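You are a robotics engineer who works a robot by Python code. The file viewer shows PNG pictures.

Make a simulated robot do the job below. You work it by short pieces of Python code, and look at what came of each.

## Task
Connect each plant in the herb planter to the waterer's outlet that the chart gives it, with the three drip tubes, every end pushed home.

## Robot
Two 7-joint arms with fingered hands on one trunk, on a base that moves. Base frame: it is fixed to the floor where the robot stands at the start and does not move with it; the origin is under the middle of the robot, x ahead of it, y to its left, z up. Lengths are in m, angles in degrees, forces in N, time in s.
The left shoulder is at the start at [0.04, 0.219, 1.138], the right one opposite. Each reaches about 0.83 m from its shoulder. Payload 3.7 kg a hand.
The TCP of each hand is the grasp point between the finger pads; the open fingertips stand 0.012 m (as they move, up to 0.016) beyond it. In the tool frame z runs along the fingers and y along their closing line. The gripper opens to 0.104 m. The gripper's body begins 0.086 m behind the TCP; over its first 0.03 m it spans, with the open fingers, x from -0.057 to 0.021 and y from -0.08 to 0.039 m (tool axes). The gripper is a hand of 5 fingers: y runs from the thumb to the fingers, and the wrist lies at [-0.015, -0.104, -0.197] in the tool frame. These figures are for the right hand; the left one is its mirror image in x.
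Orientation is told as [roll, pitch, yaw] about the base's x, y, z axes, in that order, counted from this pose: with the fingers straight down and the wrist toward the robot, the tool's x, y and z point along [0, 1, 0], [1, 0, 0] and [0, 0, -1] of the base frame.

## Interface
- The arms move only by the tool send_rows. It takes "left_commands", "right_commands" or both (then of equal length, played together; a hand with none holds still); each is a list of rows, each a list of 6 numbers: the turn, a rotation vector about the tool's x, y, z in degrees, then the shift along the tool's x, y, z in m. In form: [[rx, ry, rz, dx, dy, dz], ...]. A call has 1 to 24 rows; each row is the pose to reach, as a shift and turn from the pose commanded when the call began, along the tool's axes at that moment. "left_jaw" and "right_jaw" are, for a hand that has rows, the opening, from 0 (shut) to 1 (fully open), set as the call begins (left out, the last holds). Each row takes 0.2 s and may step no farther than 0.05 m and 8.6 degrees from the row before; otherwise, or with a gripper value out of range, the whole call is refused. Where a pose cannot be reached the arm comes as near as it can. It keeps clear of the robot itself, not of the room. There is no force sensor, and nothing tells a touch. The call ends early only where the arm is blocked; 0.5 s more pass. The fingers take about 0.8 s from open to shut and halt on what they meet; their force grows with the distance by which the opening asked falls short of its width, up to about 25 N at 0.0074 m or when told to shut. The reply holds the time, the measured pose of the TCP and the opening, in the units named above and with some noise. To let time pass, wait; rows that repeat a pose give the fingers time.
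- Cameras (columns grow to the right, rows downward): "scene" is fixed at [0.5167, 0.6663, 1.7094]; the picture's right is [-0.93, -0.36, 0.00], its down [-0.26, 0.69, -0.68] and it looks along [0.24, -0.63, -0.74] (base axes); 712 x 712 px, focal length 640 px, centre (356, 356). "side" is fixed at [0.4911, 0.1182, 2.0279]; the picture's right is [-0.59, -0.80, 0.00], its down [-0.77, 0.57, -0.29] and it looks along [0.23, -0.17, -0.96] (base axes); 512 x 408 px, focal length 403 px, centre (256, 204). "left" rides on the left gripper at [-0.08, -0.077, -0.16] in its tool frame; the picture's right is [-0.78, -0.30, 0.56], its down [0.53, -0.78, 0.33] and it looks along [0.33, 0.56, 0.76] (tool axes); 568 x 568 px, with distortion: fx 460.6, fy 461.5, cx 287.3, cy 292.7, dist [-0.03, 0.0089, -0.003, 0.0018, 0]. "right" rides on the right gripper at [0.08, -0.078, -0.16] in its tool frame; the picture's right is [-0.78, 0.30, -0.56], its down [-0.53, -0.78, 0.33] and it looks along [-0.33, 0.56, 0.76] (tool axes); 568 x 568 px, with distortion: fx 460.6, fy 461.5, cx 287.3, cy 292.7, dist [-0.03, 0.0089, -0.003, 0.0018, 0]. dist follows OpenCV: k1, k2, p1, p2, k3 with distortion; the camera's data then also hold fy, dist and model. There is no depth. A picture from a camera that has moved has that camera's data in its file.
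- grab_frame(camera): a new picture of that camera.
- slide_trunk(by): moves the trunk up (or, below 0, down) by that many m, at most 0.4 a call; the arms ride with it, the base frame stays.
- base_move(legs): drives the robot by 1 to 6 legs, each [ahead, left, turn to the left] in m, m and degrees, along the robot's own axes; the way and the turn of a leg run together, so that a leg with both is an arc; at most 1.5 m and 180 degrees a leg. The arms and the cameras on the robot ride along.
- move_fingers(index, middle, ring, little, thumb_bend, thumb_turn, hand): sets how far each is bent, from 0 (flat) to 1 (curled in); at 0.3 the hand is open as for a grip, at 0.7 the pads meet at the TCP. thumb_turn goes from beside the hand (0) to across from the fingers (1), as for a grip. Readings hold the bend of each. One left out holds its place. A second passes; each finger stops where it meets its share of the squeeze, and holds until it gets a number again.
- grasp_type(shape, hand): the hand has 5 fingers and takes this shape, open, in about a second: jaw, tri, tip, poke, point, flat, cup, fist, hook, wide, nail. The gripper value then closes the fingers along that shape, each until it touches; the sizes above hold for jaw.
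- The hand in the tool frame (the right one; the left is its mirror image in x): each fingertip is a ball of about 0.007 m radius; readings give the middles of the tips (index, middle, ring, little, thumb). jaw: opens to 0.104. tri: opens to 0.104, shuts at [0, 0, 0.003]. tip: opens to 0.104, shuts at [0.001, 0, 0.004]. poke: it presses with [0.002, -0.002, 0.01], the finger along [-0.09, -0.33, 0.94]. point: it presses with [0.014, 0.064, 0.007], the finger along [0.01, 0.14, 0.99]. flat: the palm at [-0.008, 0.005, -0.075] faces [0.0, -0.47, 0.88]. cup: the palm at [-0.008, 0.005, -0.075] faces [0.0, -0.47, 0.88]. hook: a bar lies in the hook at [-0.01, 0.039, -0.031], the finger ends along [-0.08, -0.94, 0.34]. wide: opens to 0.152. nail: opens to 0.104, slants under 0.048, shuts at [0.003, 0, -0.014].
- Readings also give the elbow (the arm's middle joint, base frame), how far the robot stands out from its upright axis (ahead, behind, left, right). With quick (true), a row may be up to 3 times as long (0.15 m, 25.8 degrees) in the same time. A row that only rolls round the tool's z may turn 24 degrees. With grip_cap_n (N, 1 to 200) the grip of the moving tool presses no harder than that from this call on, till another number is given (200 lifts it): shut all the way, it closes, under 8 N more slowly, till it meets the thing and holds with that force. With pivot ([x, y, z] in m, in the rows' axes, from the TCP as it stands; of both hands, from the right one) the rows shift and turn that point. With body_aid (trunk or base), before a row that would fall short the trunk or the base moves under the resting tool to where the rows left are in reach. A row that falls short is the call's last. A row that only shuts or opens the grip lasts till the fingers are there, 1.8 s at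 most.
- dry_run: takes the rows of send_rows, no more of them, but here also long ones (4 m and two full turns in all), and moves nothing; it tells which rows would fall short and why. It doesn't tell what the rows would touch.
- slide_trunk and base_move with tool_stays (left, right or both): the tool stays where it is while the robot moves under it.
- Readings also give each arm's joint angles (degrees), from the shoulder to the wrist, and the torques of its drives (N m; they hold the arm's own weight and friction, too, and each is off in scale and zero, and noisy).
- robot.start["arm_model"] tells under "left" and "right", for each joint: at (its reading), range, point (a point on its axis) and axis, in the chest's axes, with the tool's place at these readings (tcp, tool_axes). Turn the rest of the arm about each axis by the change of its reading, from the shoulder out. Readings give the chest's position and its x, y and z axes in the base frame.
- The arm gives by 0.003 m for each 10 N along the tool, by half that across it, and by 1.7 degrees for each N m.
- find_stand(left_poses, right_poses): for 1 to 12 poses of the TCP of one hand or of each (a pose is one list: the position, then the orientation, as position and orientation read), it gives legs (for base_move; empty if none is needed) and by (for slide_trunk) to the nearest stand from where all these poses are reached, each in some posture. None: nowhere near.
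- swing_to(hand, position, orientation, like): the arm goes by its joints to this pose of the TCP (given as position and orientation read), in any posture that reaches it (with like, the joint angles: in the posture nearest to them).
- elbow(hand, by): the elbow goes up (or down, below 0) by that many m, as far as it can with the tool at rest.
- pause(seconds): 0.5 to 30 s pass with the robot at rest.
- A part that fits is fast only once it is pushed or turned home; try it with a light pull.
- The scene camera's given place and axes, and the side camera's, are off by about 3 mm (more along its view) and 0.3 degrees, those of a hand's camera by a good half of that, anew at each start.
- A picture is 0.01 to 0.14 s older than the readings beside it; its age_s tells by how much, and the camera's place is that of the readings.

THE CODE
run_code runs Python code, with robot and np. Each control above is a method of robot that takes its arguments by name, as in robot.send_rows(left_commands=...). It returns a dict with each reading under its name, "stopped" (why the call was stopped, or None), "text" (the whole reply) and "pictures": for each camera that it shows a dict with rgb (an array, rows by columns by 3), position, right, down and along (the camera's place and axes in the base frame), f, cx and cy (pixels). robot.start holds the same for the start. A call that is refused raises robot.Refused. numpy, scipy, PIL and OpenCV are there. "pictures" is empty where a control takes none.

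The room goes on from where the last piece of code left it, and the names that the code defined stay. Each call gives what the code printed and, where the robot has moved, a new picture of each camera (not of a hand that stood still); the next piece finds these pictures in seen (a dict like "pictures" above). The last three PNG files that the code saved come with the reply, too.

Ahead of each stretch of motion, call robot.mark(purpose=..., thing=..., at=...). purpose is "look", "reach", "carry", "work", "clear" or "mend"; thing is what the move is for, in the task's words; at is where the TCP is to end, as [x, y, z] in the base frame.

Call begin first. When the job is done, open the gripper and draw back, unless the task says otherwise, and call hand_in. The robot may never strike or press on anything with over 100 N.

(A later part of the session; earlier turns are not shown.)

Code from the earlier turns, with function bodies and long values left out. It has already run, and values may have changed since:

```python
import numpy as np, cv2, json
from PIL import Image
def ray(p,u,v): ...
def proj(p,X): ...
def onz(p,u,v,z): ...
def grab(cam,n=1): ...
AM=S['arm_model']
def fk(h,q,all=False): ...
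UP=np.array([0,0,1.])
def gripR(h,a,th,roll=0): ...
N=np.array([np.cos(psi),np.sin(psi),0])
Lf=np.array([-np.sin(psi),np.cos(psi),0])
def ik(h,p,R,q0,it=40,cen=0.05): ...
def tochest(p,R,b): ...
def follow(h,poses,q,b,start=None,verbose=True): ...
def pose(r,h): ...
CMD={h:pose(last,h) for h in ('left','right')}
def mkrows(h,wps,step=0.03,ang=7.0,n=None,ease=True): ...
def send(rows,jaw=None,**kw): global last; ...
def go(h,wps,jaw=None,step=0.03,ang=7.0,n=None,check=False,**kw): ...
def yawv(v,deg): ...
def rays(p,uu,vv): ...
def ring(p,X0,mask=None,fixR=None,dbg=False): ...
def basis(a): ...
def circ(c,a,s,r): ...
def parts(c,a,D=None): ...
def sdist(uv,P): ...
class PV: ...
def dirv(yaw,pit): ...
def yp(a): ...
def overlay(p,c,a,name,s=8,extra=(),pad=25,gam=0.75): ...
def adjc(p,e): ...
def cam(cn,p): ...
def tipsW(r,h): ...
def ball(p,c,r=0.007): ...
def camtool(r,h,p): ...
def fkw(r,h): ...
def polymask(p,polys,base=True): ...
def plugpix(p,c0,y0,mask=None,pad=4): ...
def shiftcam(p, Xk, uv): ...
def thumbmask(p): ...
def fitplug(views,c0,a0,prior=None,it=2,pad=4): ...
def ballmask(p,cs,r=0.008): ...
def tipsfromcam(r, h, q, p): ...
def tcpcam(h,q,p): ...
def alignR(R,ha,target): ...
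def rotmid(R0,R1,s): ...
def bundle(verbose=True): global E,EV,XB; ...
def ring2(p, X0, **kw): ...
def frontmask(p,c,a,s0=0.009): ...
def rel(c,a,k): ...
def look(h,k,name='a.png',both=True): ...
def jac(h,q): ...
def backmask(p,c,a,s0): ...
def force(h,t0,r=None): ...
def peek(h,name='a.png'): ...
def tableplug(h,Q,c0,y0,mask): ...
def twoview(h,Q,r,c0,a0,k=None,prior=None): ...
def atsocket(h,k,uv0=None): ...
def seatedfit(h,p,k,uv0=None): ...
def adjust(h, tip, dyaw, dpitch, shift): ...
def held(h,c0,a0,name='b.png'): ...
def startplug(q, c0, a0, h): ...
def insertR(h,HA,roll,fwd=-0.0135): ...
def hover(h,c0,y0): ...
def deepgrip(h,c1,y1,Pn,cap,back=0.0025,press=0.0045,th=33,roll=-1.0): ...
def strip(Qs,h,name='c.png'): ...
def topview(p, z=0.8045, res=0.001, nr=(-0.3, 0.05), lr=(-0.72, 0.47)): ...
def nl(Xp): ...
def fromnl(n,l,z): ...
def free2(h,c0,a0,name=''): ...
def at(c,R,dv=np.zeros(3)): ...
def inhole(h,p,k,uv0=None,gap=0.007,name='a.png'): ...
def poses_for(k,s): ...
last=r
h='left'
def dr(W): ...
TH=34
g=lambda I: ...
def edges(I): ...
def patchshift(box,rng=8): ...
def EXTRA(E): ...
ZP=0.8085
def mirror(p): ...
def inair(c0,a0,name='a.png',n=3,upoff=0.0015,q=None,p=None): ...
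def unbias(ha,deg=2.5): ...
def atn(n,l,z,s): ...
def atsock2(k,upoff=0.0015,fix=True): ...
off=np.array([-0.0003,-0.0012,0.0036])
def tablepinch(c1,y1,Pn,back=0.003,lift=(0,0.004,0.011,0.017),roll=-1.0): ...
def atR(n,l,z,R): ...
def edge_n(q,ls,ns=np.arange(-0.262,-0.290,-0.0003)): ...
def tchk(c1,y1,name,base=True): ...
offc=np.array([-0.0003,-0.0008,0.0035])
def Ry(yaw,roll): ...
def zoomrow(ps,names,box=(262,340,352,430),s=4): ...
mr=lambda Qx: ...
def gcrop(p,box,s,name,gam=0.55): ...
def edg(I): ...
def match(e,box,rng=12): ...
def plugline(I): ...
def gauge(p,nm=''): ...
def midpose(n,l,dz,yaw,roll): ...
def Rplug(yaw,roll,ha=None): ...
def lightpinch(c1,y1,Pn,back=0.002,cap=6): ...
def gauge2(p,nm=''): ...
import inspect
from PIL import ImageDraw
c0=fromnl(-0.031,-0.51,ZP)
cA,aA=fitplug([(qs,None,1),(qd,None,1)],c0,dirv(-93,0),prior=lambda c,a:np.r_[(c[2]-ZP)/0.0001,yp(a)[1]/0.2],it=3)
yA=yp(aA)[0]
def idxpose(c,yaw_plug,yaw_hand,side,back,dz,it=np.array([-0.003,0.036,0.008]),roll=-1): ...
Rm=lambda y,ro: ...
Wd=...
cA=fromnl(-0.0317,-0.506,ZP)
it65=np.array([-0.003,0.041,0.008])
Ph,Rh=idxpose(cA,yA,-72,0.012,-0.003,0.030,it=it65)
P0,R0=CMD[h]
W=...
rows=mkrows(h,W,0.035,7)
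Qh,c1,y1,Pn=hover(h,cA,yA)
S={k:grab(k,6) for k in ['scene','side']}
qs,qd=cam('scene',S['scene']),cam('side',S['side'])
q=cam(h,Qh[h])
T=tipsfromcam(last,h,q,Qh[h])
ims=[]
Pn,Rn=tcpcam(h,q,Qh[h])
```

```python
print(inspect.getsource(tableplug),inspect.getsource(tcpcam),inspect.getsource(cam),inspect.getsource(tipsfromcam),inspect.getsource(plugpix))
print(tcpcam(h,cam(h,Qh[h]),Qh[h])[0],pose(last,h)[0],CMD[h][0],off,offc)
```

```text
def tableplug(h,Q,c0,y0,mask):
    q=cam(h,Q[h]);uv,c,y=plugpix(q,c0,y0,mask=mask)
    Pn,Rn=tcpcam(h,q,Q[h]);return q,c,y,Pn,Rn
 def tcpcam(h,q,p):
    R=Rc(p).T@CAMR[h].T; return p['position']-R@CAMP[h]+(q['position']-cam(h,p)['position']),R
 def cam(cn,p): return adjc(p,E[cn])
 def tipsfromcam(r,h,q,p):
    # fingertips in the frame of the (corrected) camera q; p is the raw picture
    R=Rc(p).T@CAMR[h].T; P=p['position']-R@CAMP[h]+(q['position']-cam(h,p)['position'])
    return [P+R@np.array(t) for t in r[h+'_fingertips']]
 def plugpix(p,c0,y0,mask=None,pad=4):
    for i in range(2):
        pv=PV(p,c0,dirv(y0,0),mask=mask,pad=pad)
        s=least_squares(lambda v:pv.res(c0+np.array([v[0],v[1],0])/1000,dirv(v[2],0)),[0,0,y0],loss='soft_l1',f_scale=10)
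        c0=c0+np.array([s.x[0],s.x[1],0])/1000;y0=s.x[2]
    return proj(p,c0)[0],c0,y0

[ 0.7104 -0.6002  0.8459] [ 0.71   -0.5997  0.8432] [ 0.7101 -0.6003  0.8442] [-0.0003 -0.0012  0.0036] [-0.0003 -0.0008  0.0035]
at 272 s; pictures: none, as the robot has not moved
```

```python
pp=grab(h,12);print(tcpcam(h,cam(h,pp),pp)[0],pp['spread']*1000)
q=cam(h,pp)
ring_=None
# height check: the plug's apparent size and the table's right edge
c_,a_=fitplug([(q,polymask(q,[[(225,335),(252,335),(252,385),(225,385)]]),1)],c1,dirv(y1,0),prior=lambda c,a:np.r_[yp(a)[1]/0.1],it=2)
```

```text
[ 0.7104 -0.6002  0.8459] [0. 0. 0.]
plug [ 0.7411 -0.5891  0.8088] yaw -92.2 pitch -0.0 sd [0.44 0.05 0.87 0.16 0.1 ] tip [ 0.7401 -0.6156  0.8088]
at 272 s; pictures: none, as the robot has not moved
```

```python
Pn,Rn=tcpcam(h,q,pp);dv=Pn-CMD[h][0];it=np.array(last[h+'_fingertips'][0])
def ip(n,l,z,yaw,roll=-1):
    R=gripR(h,dirv(yaw,0),TH,roll);return fromnl(n,l,z)-R@it-dv*[0.5,0.5,1],R
W=[ip(-0.0135,-0.5040,0.8290,-72),ip(-0.0128,-0.5042,0.8130,-73),ip(-0.019,-0.5040,0.8108,-81),ip(-0.037,-0.5025,0.8108,-99)]
rows=mkrows(h,W,0.011,6);print(len(rows),robot.dry_run(left_commands=rows.tolist())['text'][:40])
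tq=np.array(last[h+'_joint torques'])
r=send({h:rows})
Qh,c1,y1,Pn=hover(h,fromnl(-0.051,-0.503,ZP),-100);print(nl(c1),nl(Pn))
q=cam(h,Qh[h]);T=tipsfromcam(last,h,q,Qh[h]);print([ (np.round(nl(t)*1000,1),round(t[2],4)) for t in (T[0],T[4])])
im=[topview(cam(k,grab(k,3)),lr=(-0.62,0.15),nr=(-0.32,0.05),res=0.0006)[0] for k in ['scene','side']]
Image.fromarray(np.vstack(im)).save('c.png')
```

```text
10 every row is in reach
left fingertips at
left n 10 t 274.5 stopped None pos [ 0.6928 -0.5791  0.815 ] dev mm [-0.9 -1.   2.4] deg [ 0.2  -0.03 -0.  ] w 0.0681
   q [88.2, 17.9, -121.7, 78.7, 52.9, -14.8, 99.1] tq [17.91, -1.05, 4.88, -1.33, -0.27, 0.55, 0.0] tips [-0.0002, 0.0415, 0.0035] [-0.0003, -0.0417, 0.0025] chest [0.1242, -0.5422, 1.1465]
[ 0.7209 -0.5846  0.8085] -102.23189700774353 [ 0.6942 -0.5792  0.8159]
[-0.0507 -0.5019] [-0.0778 -0.4996]
[(array([ -36.5, -503.7]), np.float64(0.8125)), (array([-119.5, -499.2]), np.float64(0.8146))]
at 275 s; pictures: scene, left, side, a.png, c.png
```

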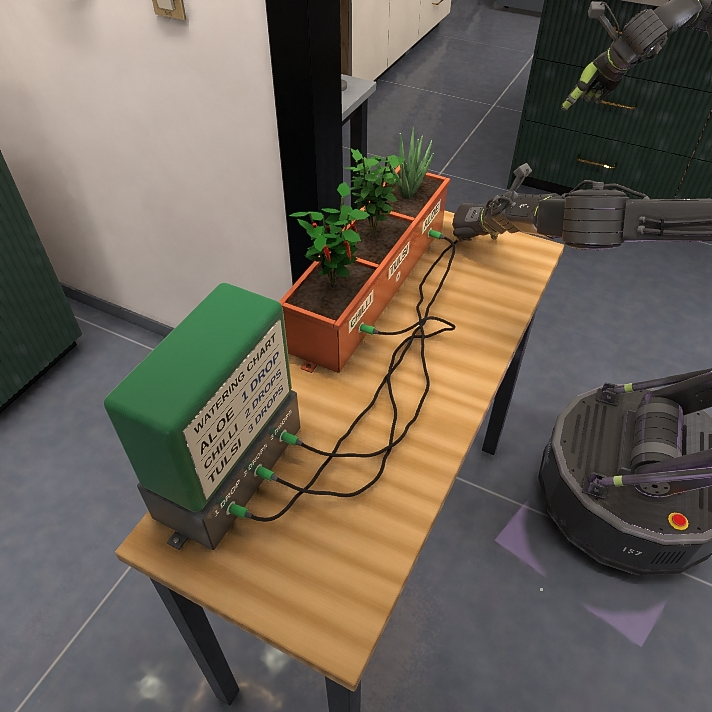

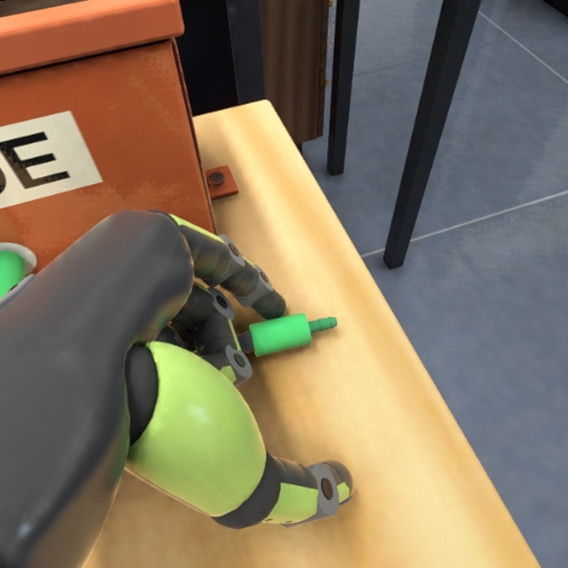

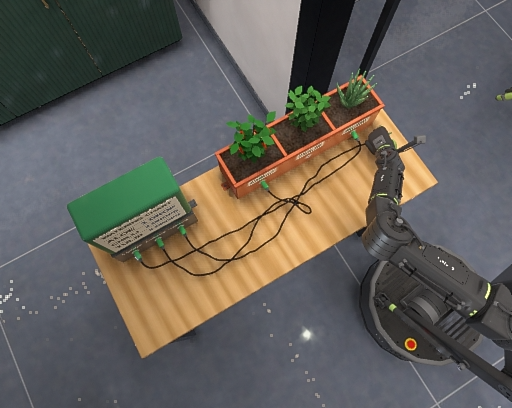

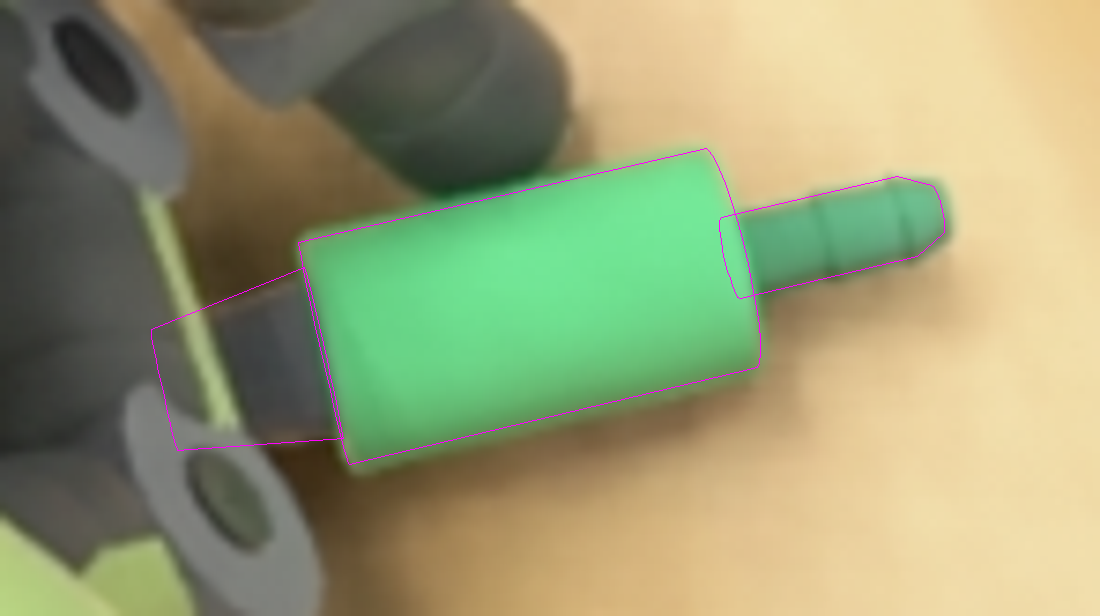

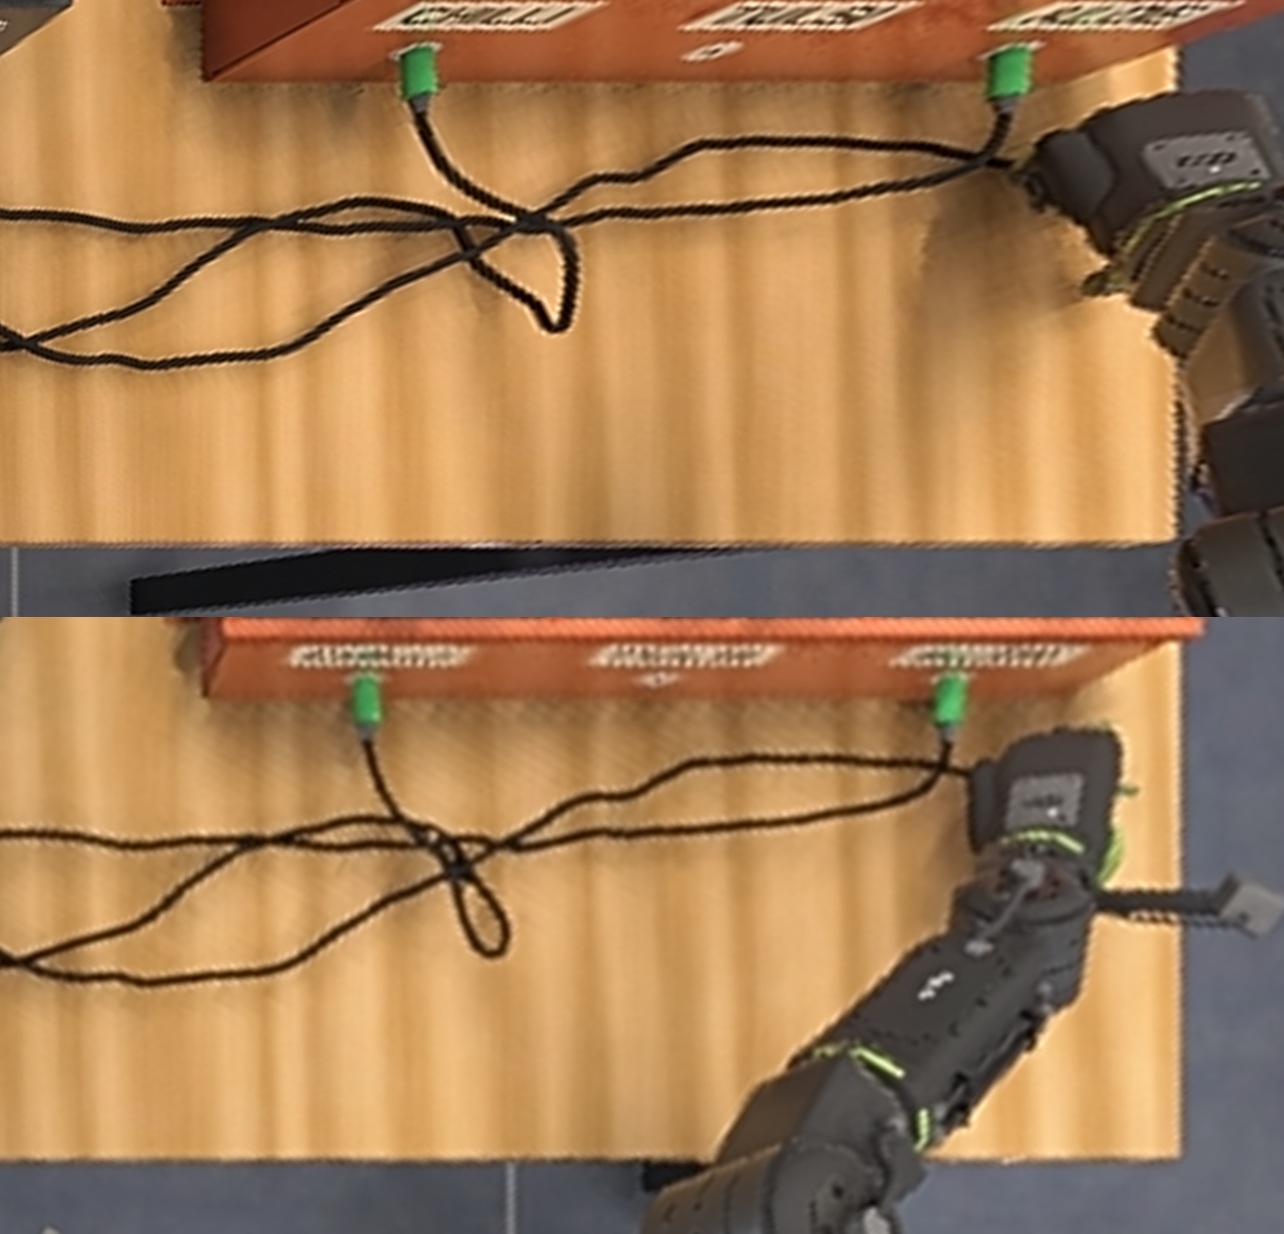

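```python
Pn,Rn=tcpcam(h,q,Qh[h]);dv=Pn-CMD[h][0];print(dv)
cp=fromnl(-0.078,-0.4968,ZP);yh=-108
RC=gripR(h,dirv(yh,0),TH,-1.0)
tg=cp-0.002*dirv(yh,0)+0.0006*UP-RC@np.array([-0.0003,-0.0003,0.0036])
P1=tg-dv-0.001*UP;print((P1-CMD[h][0])*1000)
tq=np.array(last[h+'_joint torques'])
rows=mkrows(h,[(P1,RC)],n=2)
rows=np.vstack([rows,rows[-1:],rows[-1:]])
r=send({h:rows},{h:0.0},grip_cap_n=6);force(h,tq)
p110,c2,y2,e,dn=tchk(cp,-110,'b.png');gauge2(p110,'table')
```

```text
[ 0.0006 -0.0012  0.0033]
[ 1.7269  6.7186 -4.9878]
left n 4 t 275.8 stopped None pos [ 0.6962 -0.5711  0.8124] dev mm [0.8 0.3 4.8] deg [ 0.   -0.32  0.3 ] w 0.0472
   q [97.4, 8.8, -143.9, 72.4, 59.1, 7.1, 104.6] tq [16.05, -0.52, 2.19, -2.22, -0.1, 0.14, -0.07] tips [0.0004, 0.033, 0.0036] [-0.0003, -0.0299, 0.0031] chest [0.1241, -0.5422, 1.1479]
force n,l,up [ 1.2  1.1 -2.5]
[ 0.7115 -0.5807  0.8085] [-0.0604 -0.4992] -106.03481766266141 tips [-2.3 15.5  1.5] [ -4.  -47.3   2.9]
mid rel plug (axial,y,out-of-hand up) [ -3.1 -16.    2. ]
table      thumb [ 5.5 12. ] slope -0.32  across 91.6 along -8.8
at 276 s; pictures: scene, left, side, b.png
```

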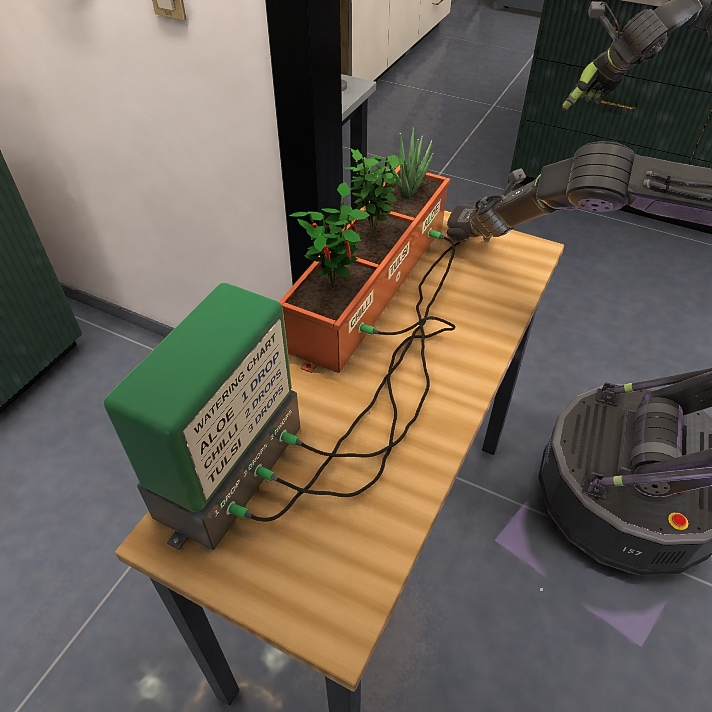

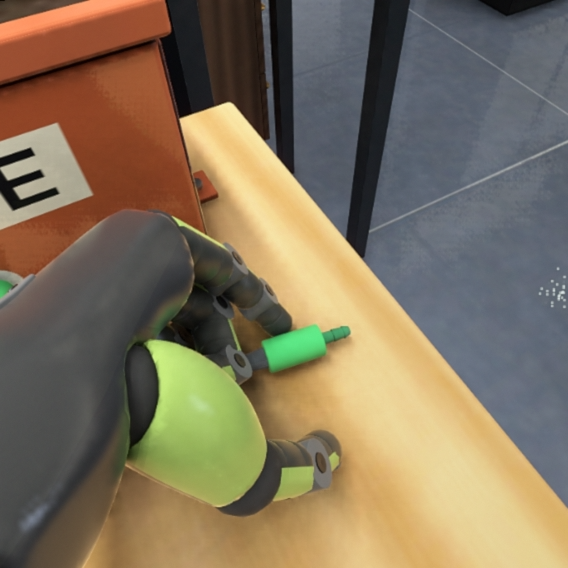

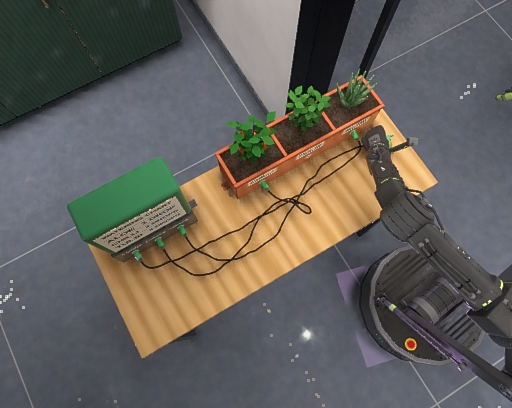

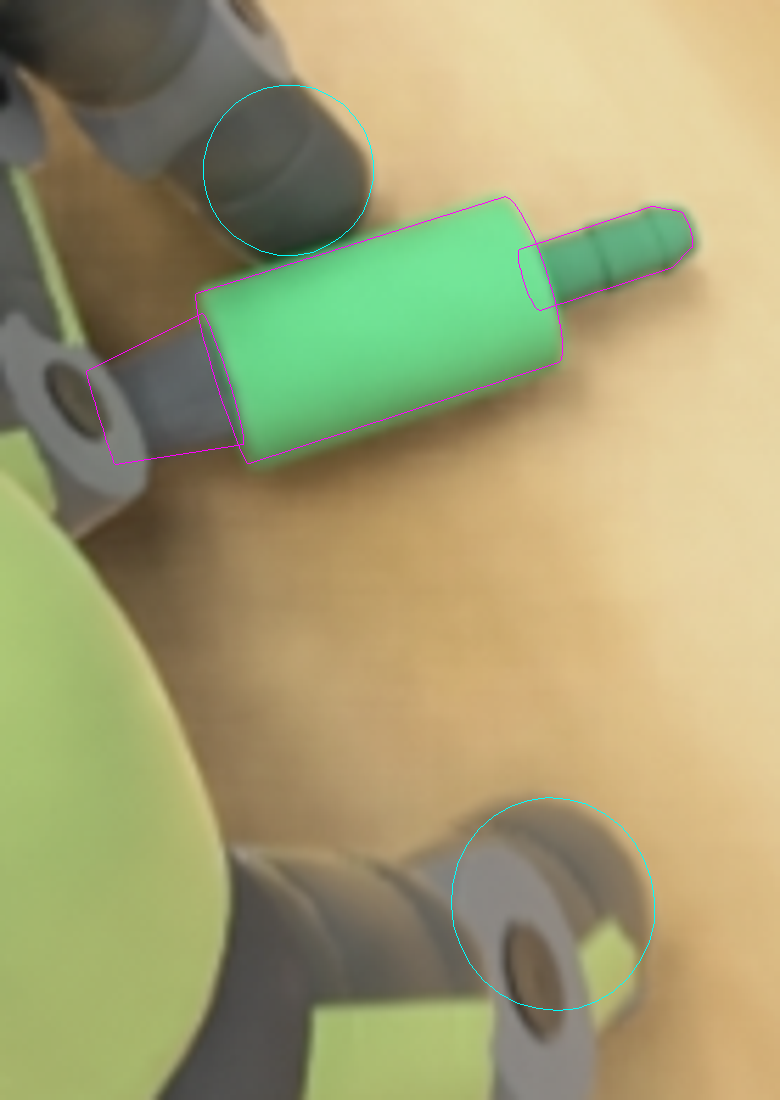

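```python
p111=grab(h,3);print(p111['r']['text'][:400])
Image.fromarray(p111['rgb']).crop((200,260,400,520)).resize((800,1040),Image.LANCZOS).save('a.png')
```

```text
taken
at 277 s; pictures: a.png
```

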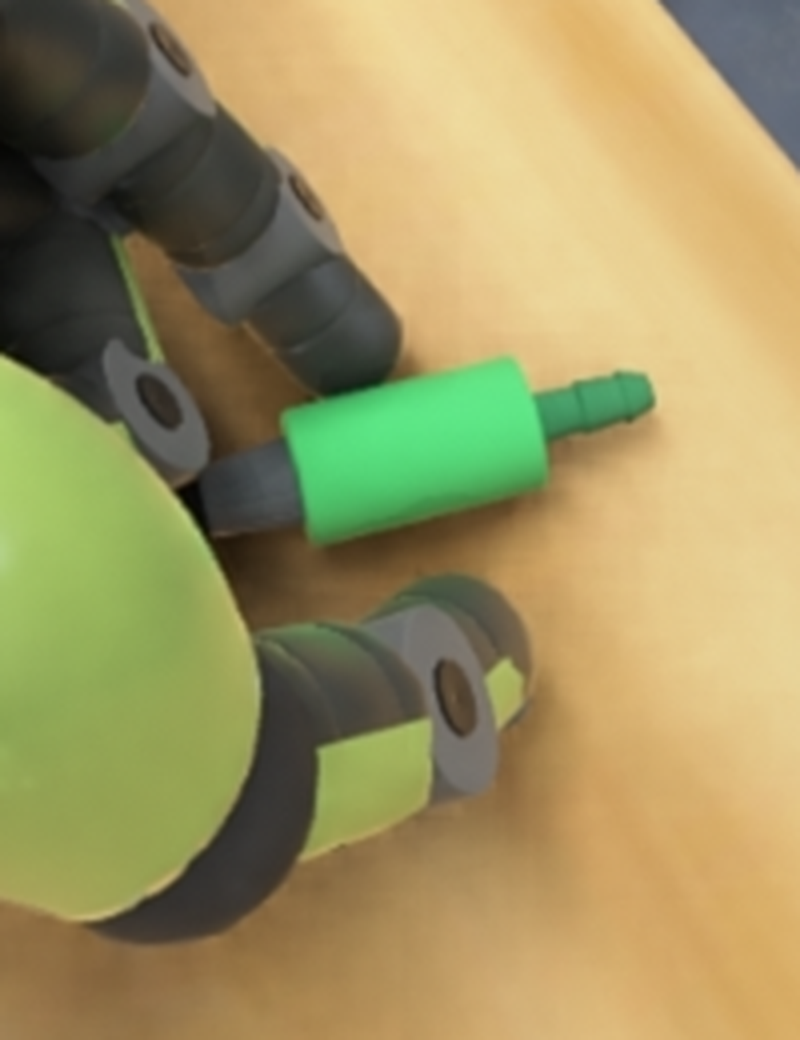

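```python
r=send({h:np.zeros((1,6))},{h:0.0},grip_cap_n=6);force(h,tq)
p112,c2,y2,e,dn=tchk(cp,-110,'b.png');gauge2(p112,'table')
q=cam(h,p112);Pn,Rn=tcpcam(h,q,p112);print(Pn-CMD[h][0],Rn.T@(c2-Pn)*1000)
im=[topview(cam(k,grab(k,3)),lr=(-0.62,0.15),nr=(-0.32,0.05),res=0.0006)[0] for k in ['scene','side']]
Image.fromarray(np.vstack(im)).save('c.png')
```

```text
left n 1 t 277.5 stopped None pos [ 0.6954 -0.5695  0.8119] dev mm [-0.   1.9  4.3] deg [ 0.1  -0.03  0.1 ] w 0.0058
   q [97.7, 8.4, -144.8, 72.3, 59.2, 7.7, 105.3] tq [16.07, -1.07, 2.31, -2.21, -0.06, 0.2, -0.09] tips [-0.0006, 0.0142, 0.0048] [-0.0006, -0.0127, 0.0042] chest [0.1236, -0.5412, 1.1481]
force n,l,up [ 1.5  0.6 -2.9]
[ 0.6929 -0.5766  0.8085] [-0.0794 -0.4971] -111.6009161432488 tips [-3.3 13.5  0.2] [ -1.9 -13.3   1.1]
mid rel plug (axial,y,out-of-hand up) [-2.6  0.3  0.7]
table      thumb [ 2.   -4.25] slope -0.24  across 40.4 along -8.1
[-0.0012  0.0002  0.0049] [-2.3656  0.4743  6.5015]
at 278 s; pictures: scene, left, side, b.png, c.png
```

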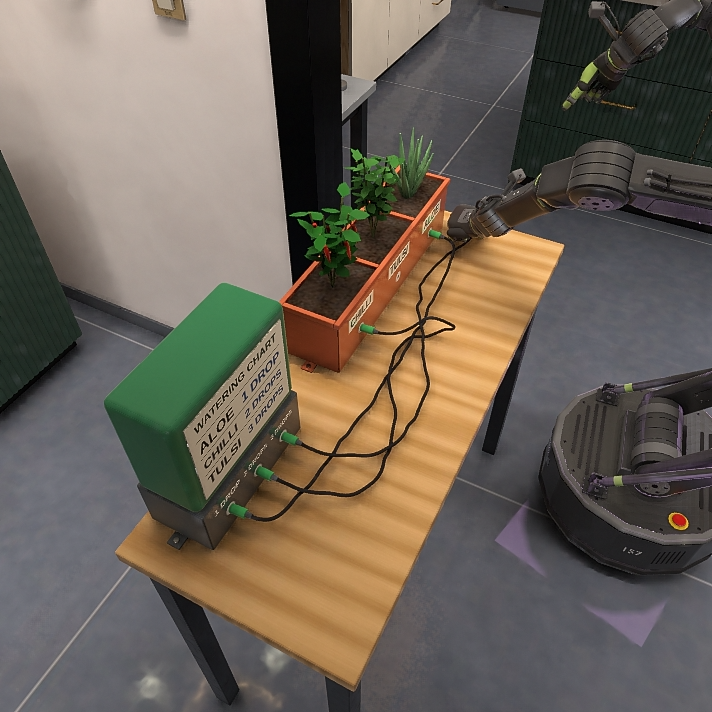

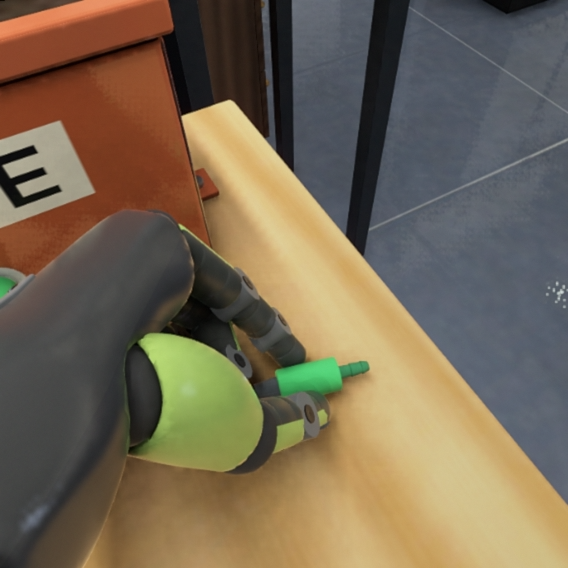

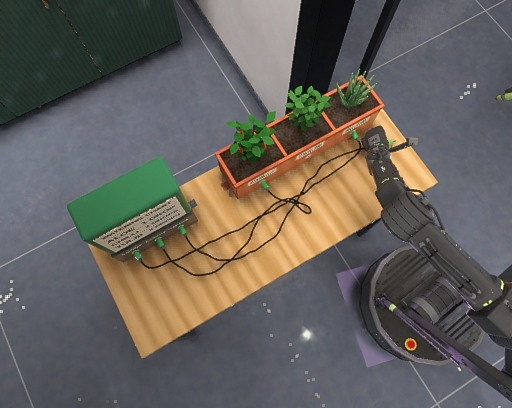

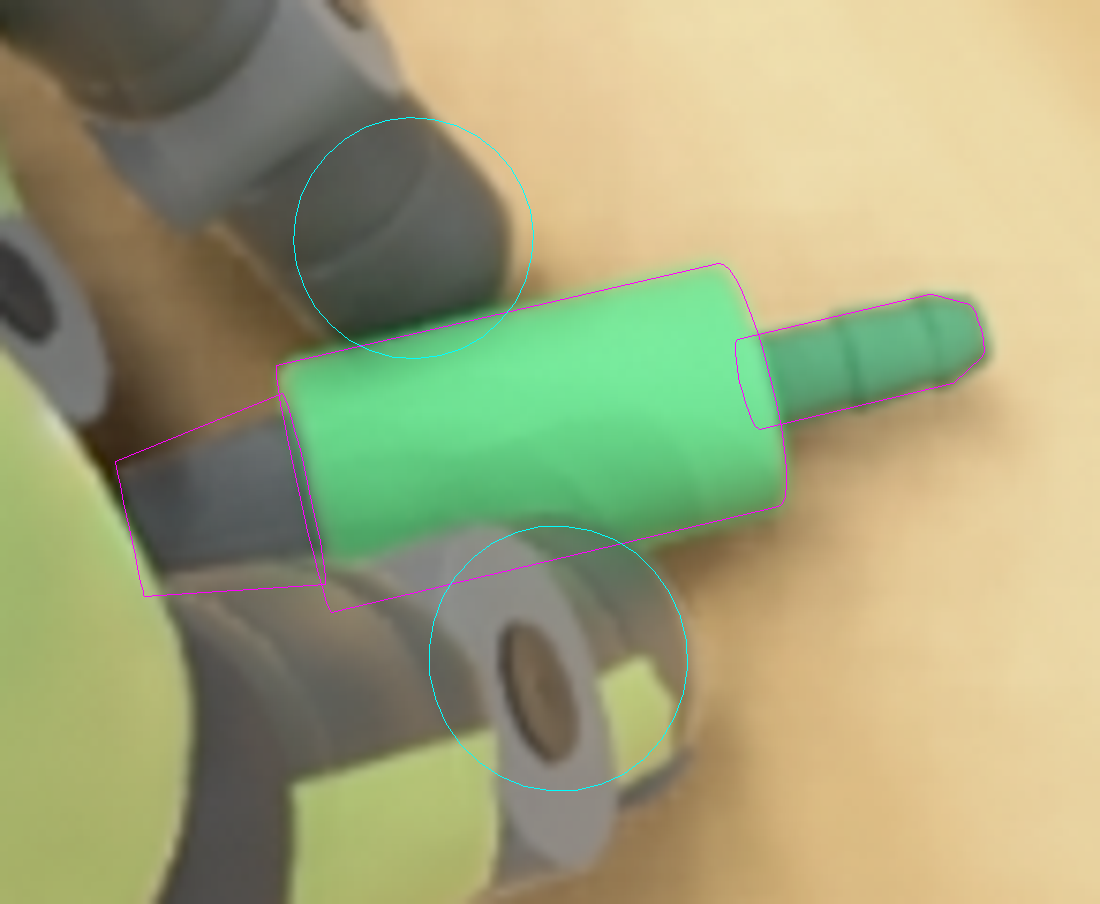

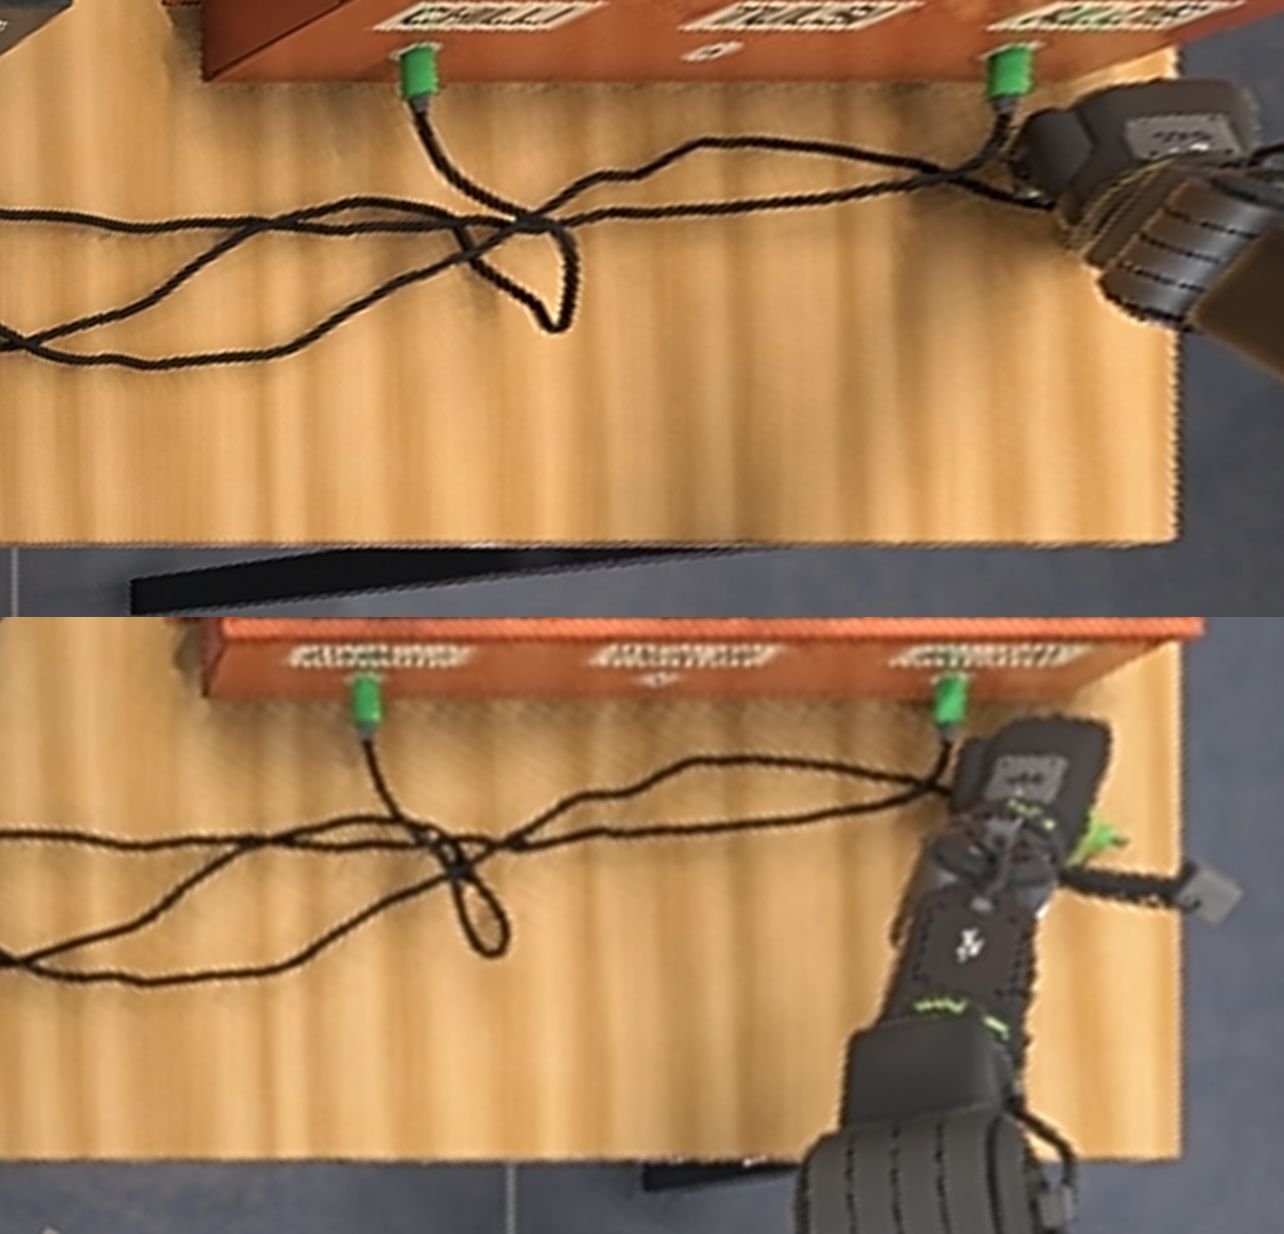

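```python
HCt=Rn.T@(c2-Pn);zc=0.8115
def dp(n,l,yaw):
    R=gripR(h,dirv(yaw,0),TH,-1.0);P=fromnl(n,l,ZP)-R@HCt;P[2]=zc;return P,R
b=(0.124,-0.541,0.3,1.147)
q0=np.array(last[h+'_joint angles'])
for ys in [(-108,-108,-106,-104),(-109,-113,-116,-118)]:
    W=[dp(-0.088,-0.497,ys[0]),dp(-0.145,-0.494,ys[1]),dp(-0.21,-0.481,ys[2]),dp(-0.268,-0.461,ys[3])]
    print(ys);follow(h,[(str(i),)+w for i,w in enumerate(W+[midpose(-0.271,-0.458,0,-132,6.5)])],q0,b)
    rows=mkrows(h,W,0.016,6);print(len(rows),robot.dry_run(left_commands=rows.tolist())['text'][:200])
print(AM[h]['range'])
```

```text
(-108, -108, -106, -104)
   0 [  96.   12. -140.   75.   49.    4.  111.] err 0.0000 elbow [0.35 0.27 0.02] wrist [ 0.5   0.12 -0.18]
   1 [  87.   27. -120.   91.   51.  -14.   91.] err 0.0000 elbow [ 0.33  0.35 -0.03] wrist [ 0.45  0.13 -0.18]
   2 [ 68.  40. -98. 108.  40. -32.  85.] err 0.0000 elbow [ 0.28  0.41 -0.1 ] wrist [ 0.38  0.14 -0.18]
   3 [ 55.  48. -87. 121.  31. -40.  86.] err 0.0000 elbow [ 0.22  0.44 -0.13] wrist [ 0.32  0.17 -0.18]
   4 [  72.   47. -105.  108.   94.  -16.   13.] err 0.0000 elbow [ 0.26  0.44 -0.08] wrist [ 0.38  0.2  -0.19]
16 every row is in reach
left fingertips at the last pose, as now bent (base frame): [[0.522, -0.52, 0.809], [0.514, -0.481, 0.848], [0.516, -0.462, 0.846], [0.518, -0.448, 0.844], [0.496, -0.513, 0.811]
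(-109, -113, -116, -118)
   0 [  96.   11. -141.   74.   47.    6.  113.] err 0.0000 elbow [0.35 0.27 0.02] wrist [ 0.51  0.12 -0.18]
   1 [  95.   21. -133.   88.   47.   -2.  101.] err 0.0000 elbow [0.34 0.32 0.01] wrist [ 0.46  0.13 -0.18]
   2 [  87.   34. -121.  102.   51.  -13.   82.] err 0.0000 elbow [ 0.31  0.38 -0.02] wrist [ 0.41  0.15 -0.18]
   3 [  73.   46. -106.  114.   52.  -23.   68.] err 0.0000 elbow [ 0.26  0.44 -0.07] wrist [ 0.36  0.18 -0.18]
   4 [  72.   47. -106.  108.   95.  -15.   13.] err 0.0000 elbow [ 0.26  0.44 -0.07] wrist [ 0.38  0.2  -0.19]
15 every row is in reach
left fingertips at the last pose, as now bent (base frame): [[0.521, -0.524, 0.809], [0.523, -0.483, 0.848], [0.529, -0.465, 0.846], [0.535, -0.453, 0.844], [0.498, -0.51, 0.81]]
[[-66.0, 170.0], [-23.0, 147.0], [-147.0, 147.0], [2.0, 144.0], [-164.0, 164.0], [-115.0, 115.0], [-172.0, 172.0]]
at 278 s; pictures: scene, side
```

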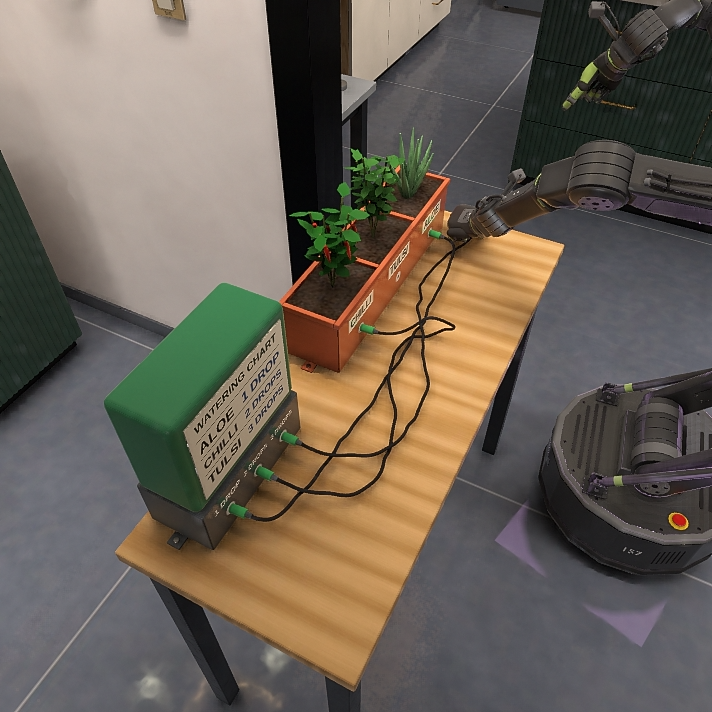

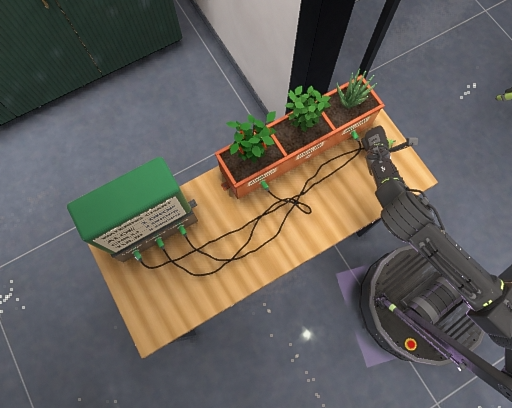

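```python
ys=(-108,-108,-106,-104)
W=[dp(-0.088,-0.497,ys[0]),dp(-0.145,-0.494,ys[1]),dp(-0.21,-0.481,ys[2]),dp(-0.268,-0.461,ys[3])]
robot.mark(purpose='carry',thing='drip tube end for the tulsi, slid to the table edge for a firm grip',at=[float(x) for x in W[-1][0]])
rows=mkrows(h,W,0.016,6)
r=send({h:rows})
p113,c2,y2,e,dn=tchk(fromnl(-0.268,-0.461,ZP),-110,'b.png');gauge2(p113,'table')
q=cam(h,p113);Pn,Rn=tcpcam(h,q,p113);print(Pn,Pn-CMD[h][0],Rn.T@(c2-Pn)*1000)
im=[topview(cam(k,grab(k,3)),lr=(-0.62,0.15),nr=(-0.32,0.05),res=0.0006)[0] for k in ['scene','side']]
Image.fromarray(np.vstack(im)).save('c.png')
```

```text
left n 16 t 281.7 stopped None pos [ 0.5098 -0.5132  0.8133] dev mm [-0.5  1.3  1.8] deg [ 0.05  0.19 -0.1 ] w 0.0082
   q [73.8, 46.5, -108.8, 121.7, 22.2, -34.5, 105.8] tq [11.13, -0.01, 4.27, 2.26, -0.34, 0.53, 0.06] tips [-0.0008, 0.0119, 0.0045] [0.0004, -0.011, 0.0033] chest [0.1223, -0.5406, 1.1459]
[ 0.5055 -0.5174  0.8085] [-0.2722 -0.4588] -119.6645254909453 tips [-3.9 12.7  2.6] [ 0.6 -9.8  3.3]
mid rel plug (axial,y,out-of-hand up) [-1.7  1.8  3. ]
table      thumb [-1.5  -4.75] slope -0.05  across 33.4 along -0.2
[ 0.5078 -0.5143  0.8146] [-0.0026  0.0002  0.0031] [ 0.4647 -1.3841  7.0554]
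at 282 s; pictures: scene, left, side, b.png, c.png
```

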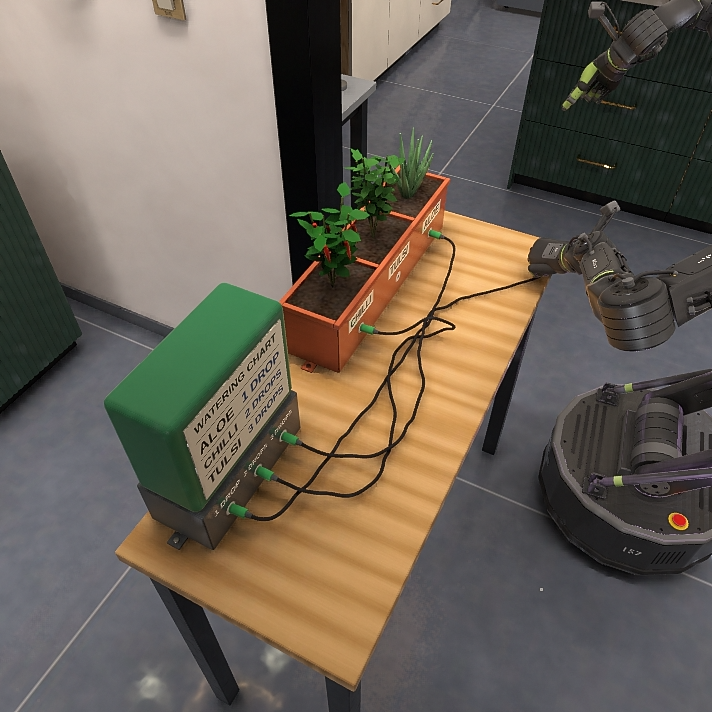

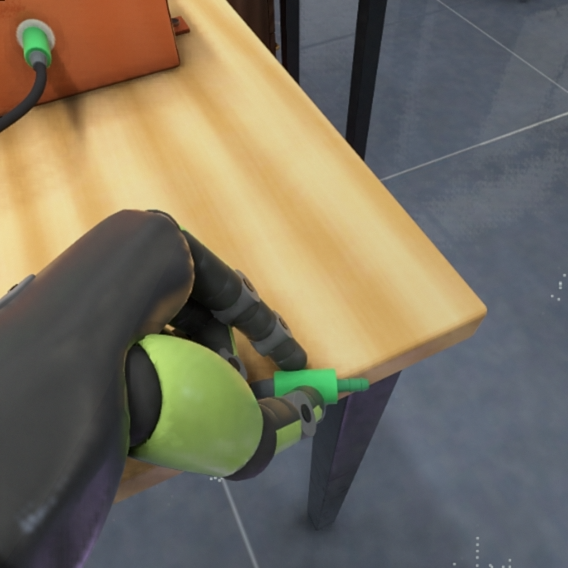

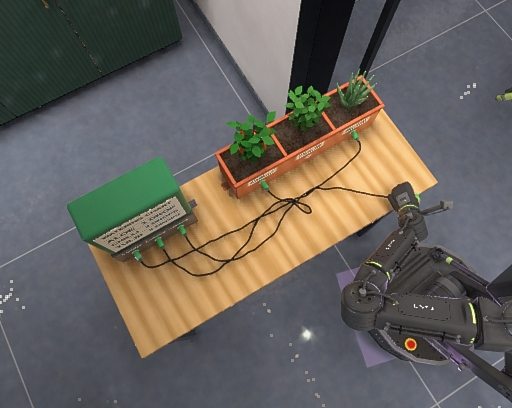

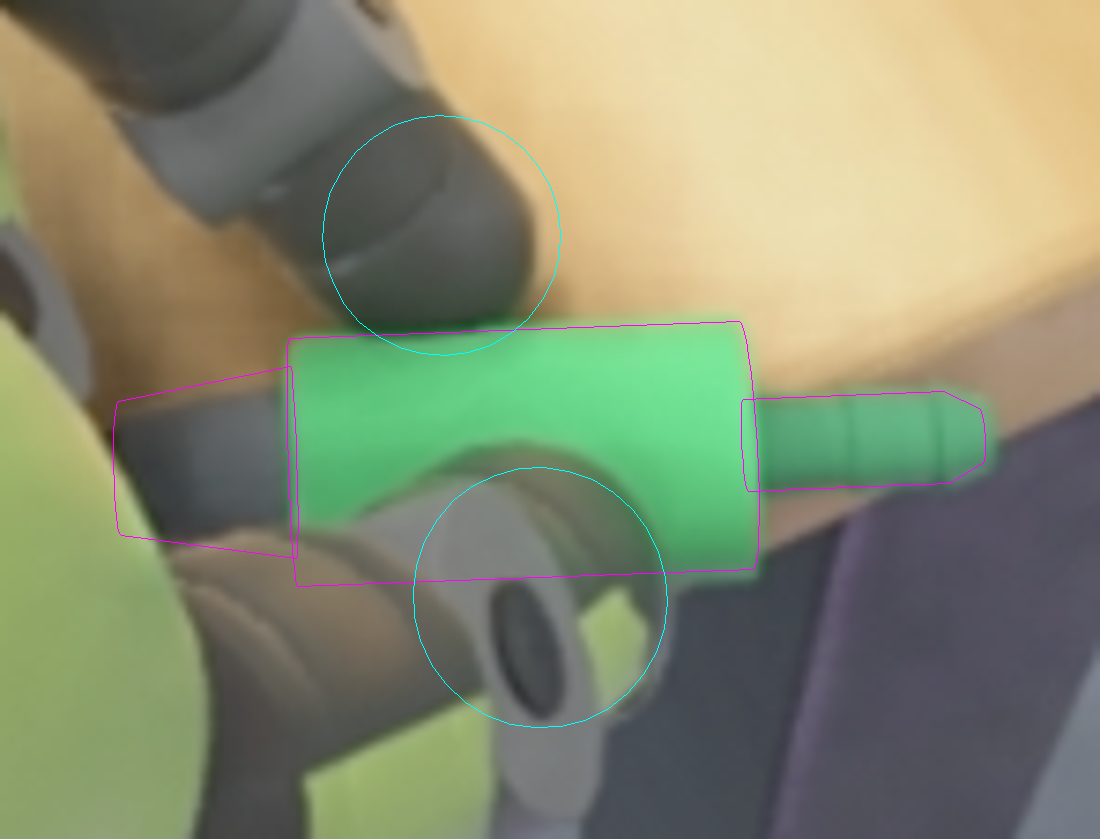

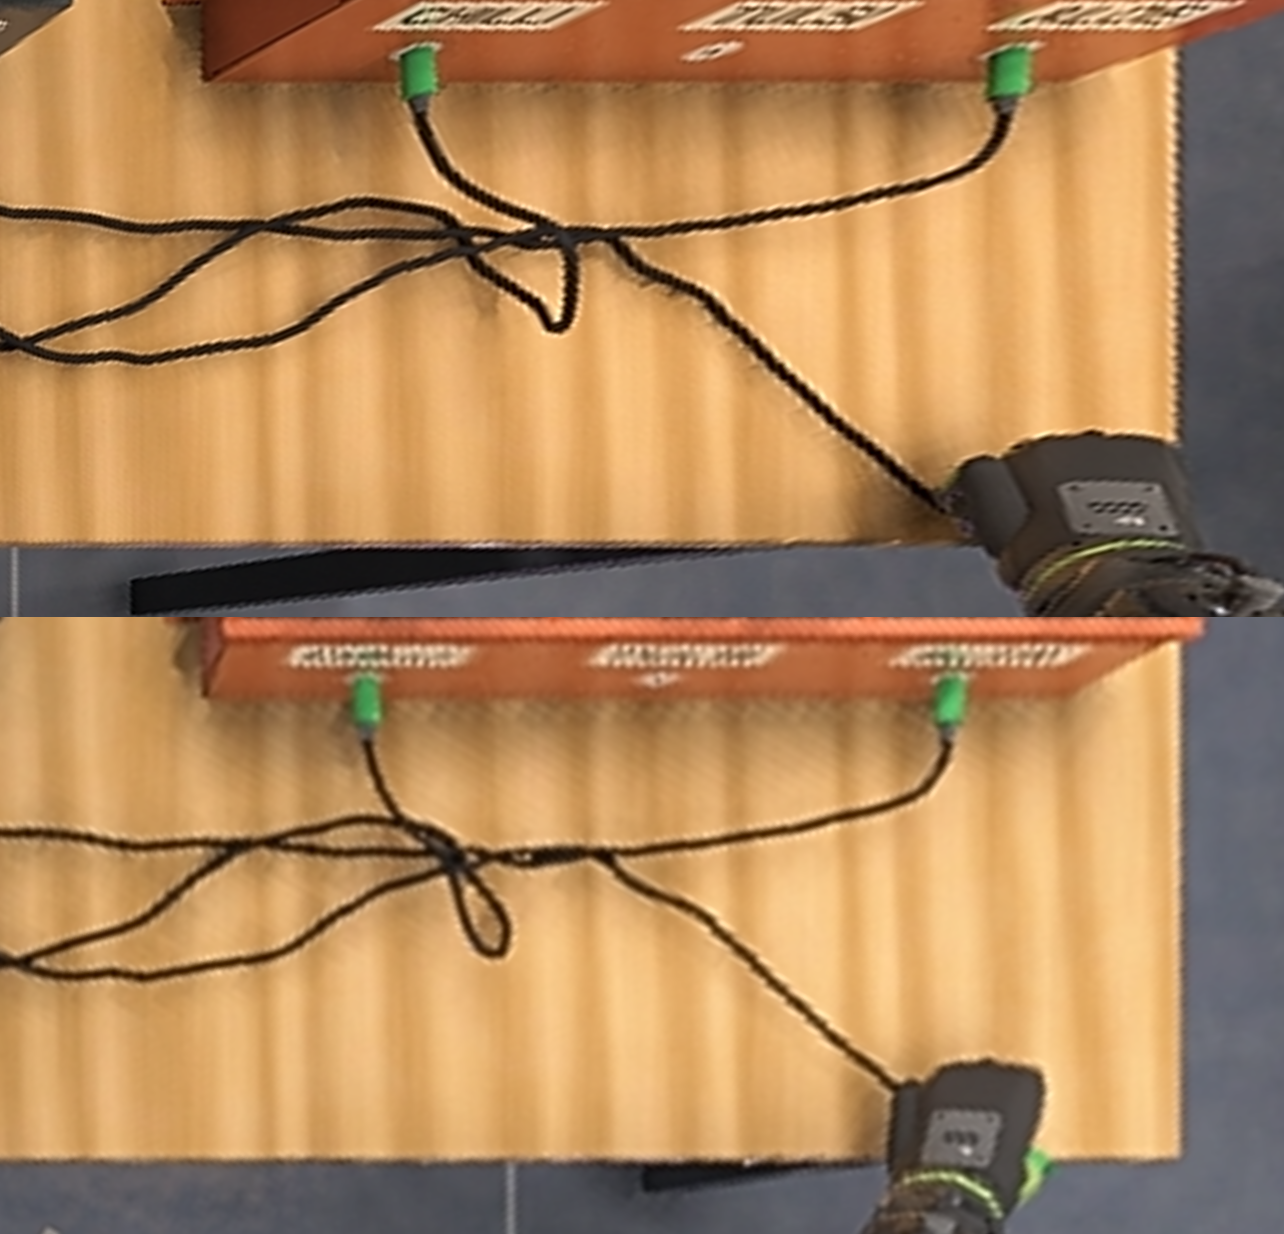

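```python
dv=Pn-CMD[h][0]
robot.mark(purpose='reach',thing='drip tube end for the tulsi, firm grip at the table edge',at=[float(x) for x in Pn])
R1=gripR(h,dirv(-125,0),TH,1.0)
it26=np.array([-0.0003,0.0205,0.0036])
# index stays on the table, just behind the plug
Xi=fromnl(-0.2695,-0.4540,ZP)+0.0155*dirv(-125+90,0)-0.003*dirv(-125,0);Xi[2]=0.8098
P1=Xi-R1@it26-dv*[0.5,0.5,1];print((P1-CMD[h][0])*1000)
rows=mkrows(h,[(P1,R1)],n=4);print(robot.dry_run(left_commands=rows.tolist())['text'][:30])
tq=np.array(last[h+'_joint torques'])
r=send({h:rows},{h:0.26});force(h,tq)
p114,c2,y2,e,dn=tchk(fromnl(-0.267,-0.452,ZP),-128,'b.png',base=False)
q=cam(h,p114);Pn,Rn=tcpcam(h,q,p114);T=tipsfromcam(last,h,q,p114);print(Pn,Pn-CMD[h][0],[(np.round(nl(t)*1000,1),round(t[2],4)) for t in (T[0],T[4])])
im=[topview(cam(k,grab(k,3)),lr=(-0.62,0.15),nr=(-0.32,0.05),res=0.0006)[0] for k in ['scene','side']]
Image.fromarray(np.vstack(im)).save('c.png')
```

```text
[-1.5254  8.6856 -2.3309]
every row is in reach
left fin
left n 4 t 283.2 stopped None pos [ 0.5062 -0.5038  0.8122] dev mm [-2.6  2.   3. ] deg [0.11 0.16 0.1 ] w 0.0306
   q [92.9, 40.5, -131.2, 111.7, 38.8, -4.6, 86.7] tq [13.92, -1.01, 4.5, 1.36, -0.08, 0.63, 0.02] tips [0.0004, 0.0238, 0.0038] [-0.0001, -0.0204, 0.0026] chest [0.1227, -0.541, 1.1459]
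force n,l,up [1.3 0.9 1.8]
[ 0.5089 -0.5118  0.8085] [-0.2694 -0.4529] -135.13096286184518 tips [-6.1 18.6  0.4] [  1.4 -25.    0.9]
mid rel plug (axial,y,out-of-hand up) [-2.4 -2.7  0.7]
[ 0.5078 -0.5055  0.8118] [-0.001   0.0004  0.0027] [(array([-251.1, -459.7]), np.float64(0.8089)), (array([-289.8, -438.3]), np.float64(0.8094))]
at 283 s; pictures: scene, left, side, b.png, c.png
```

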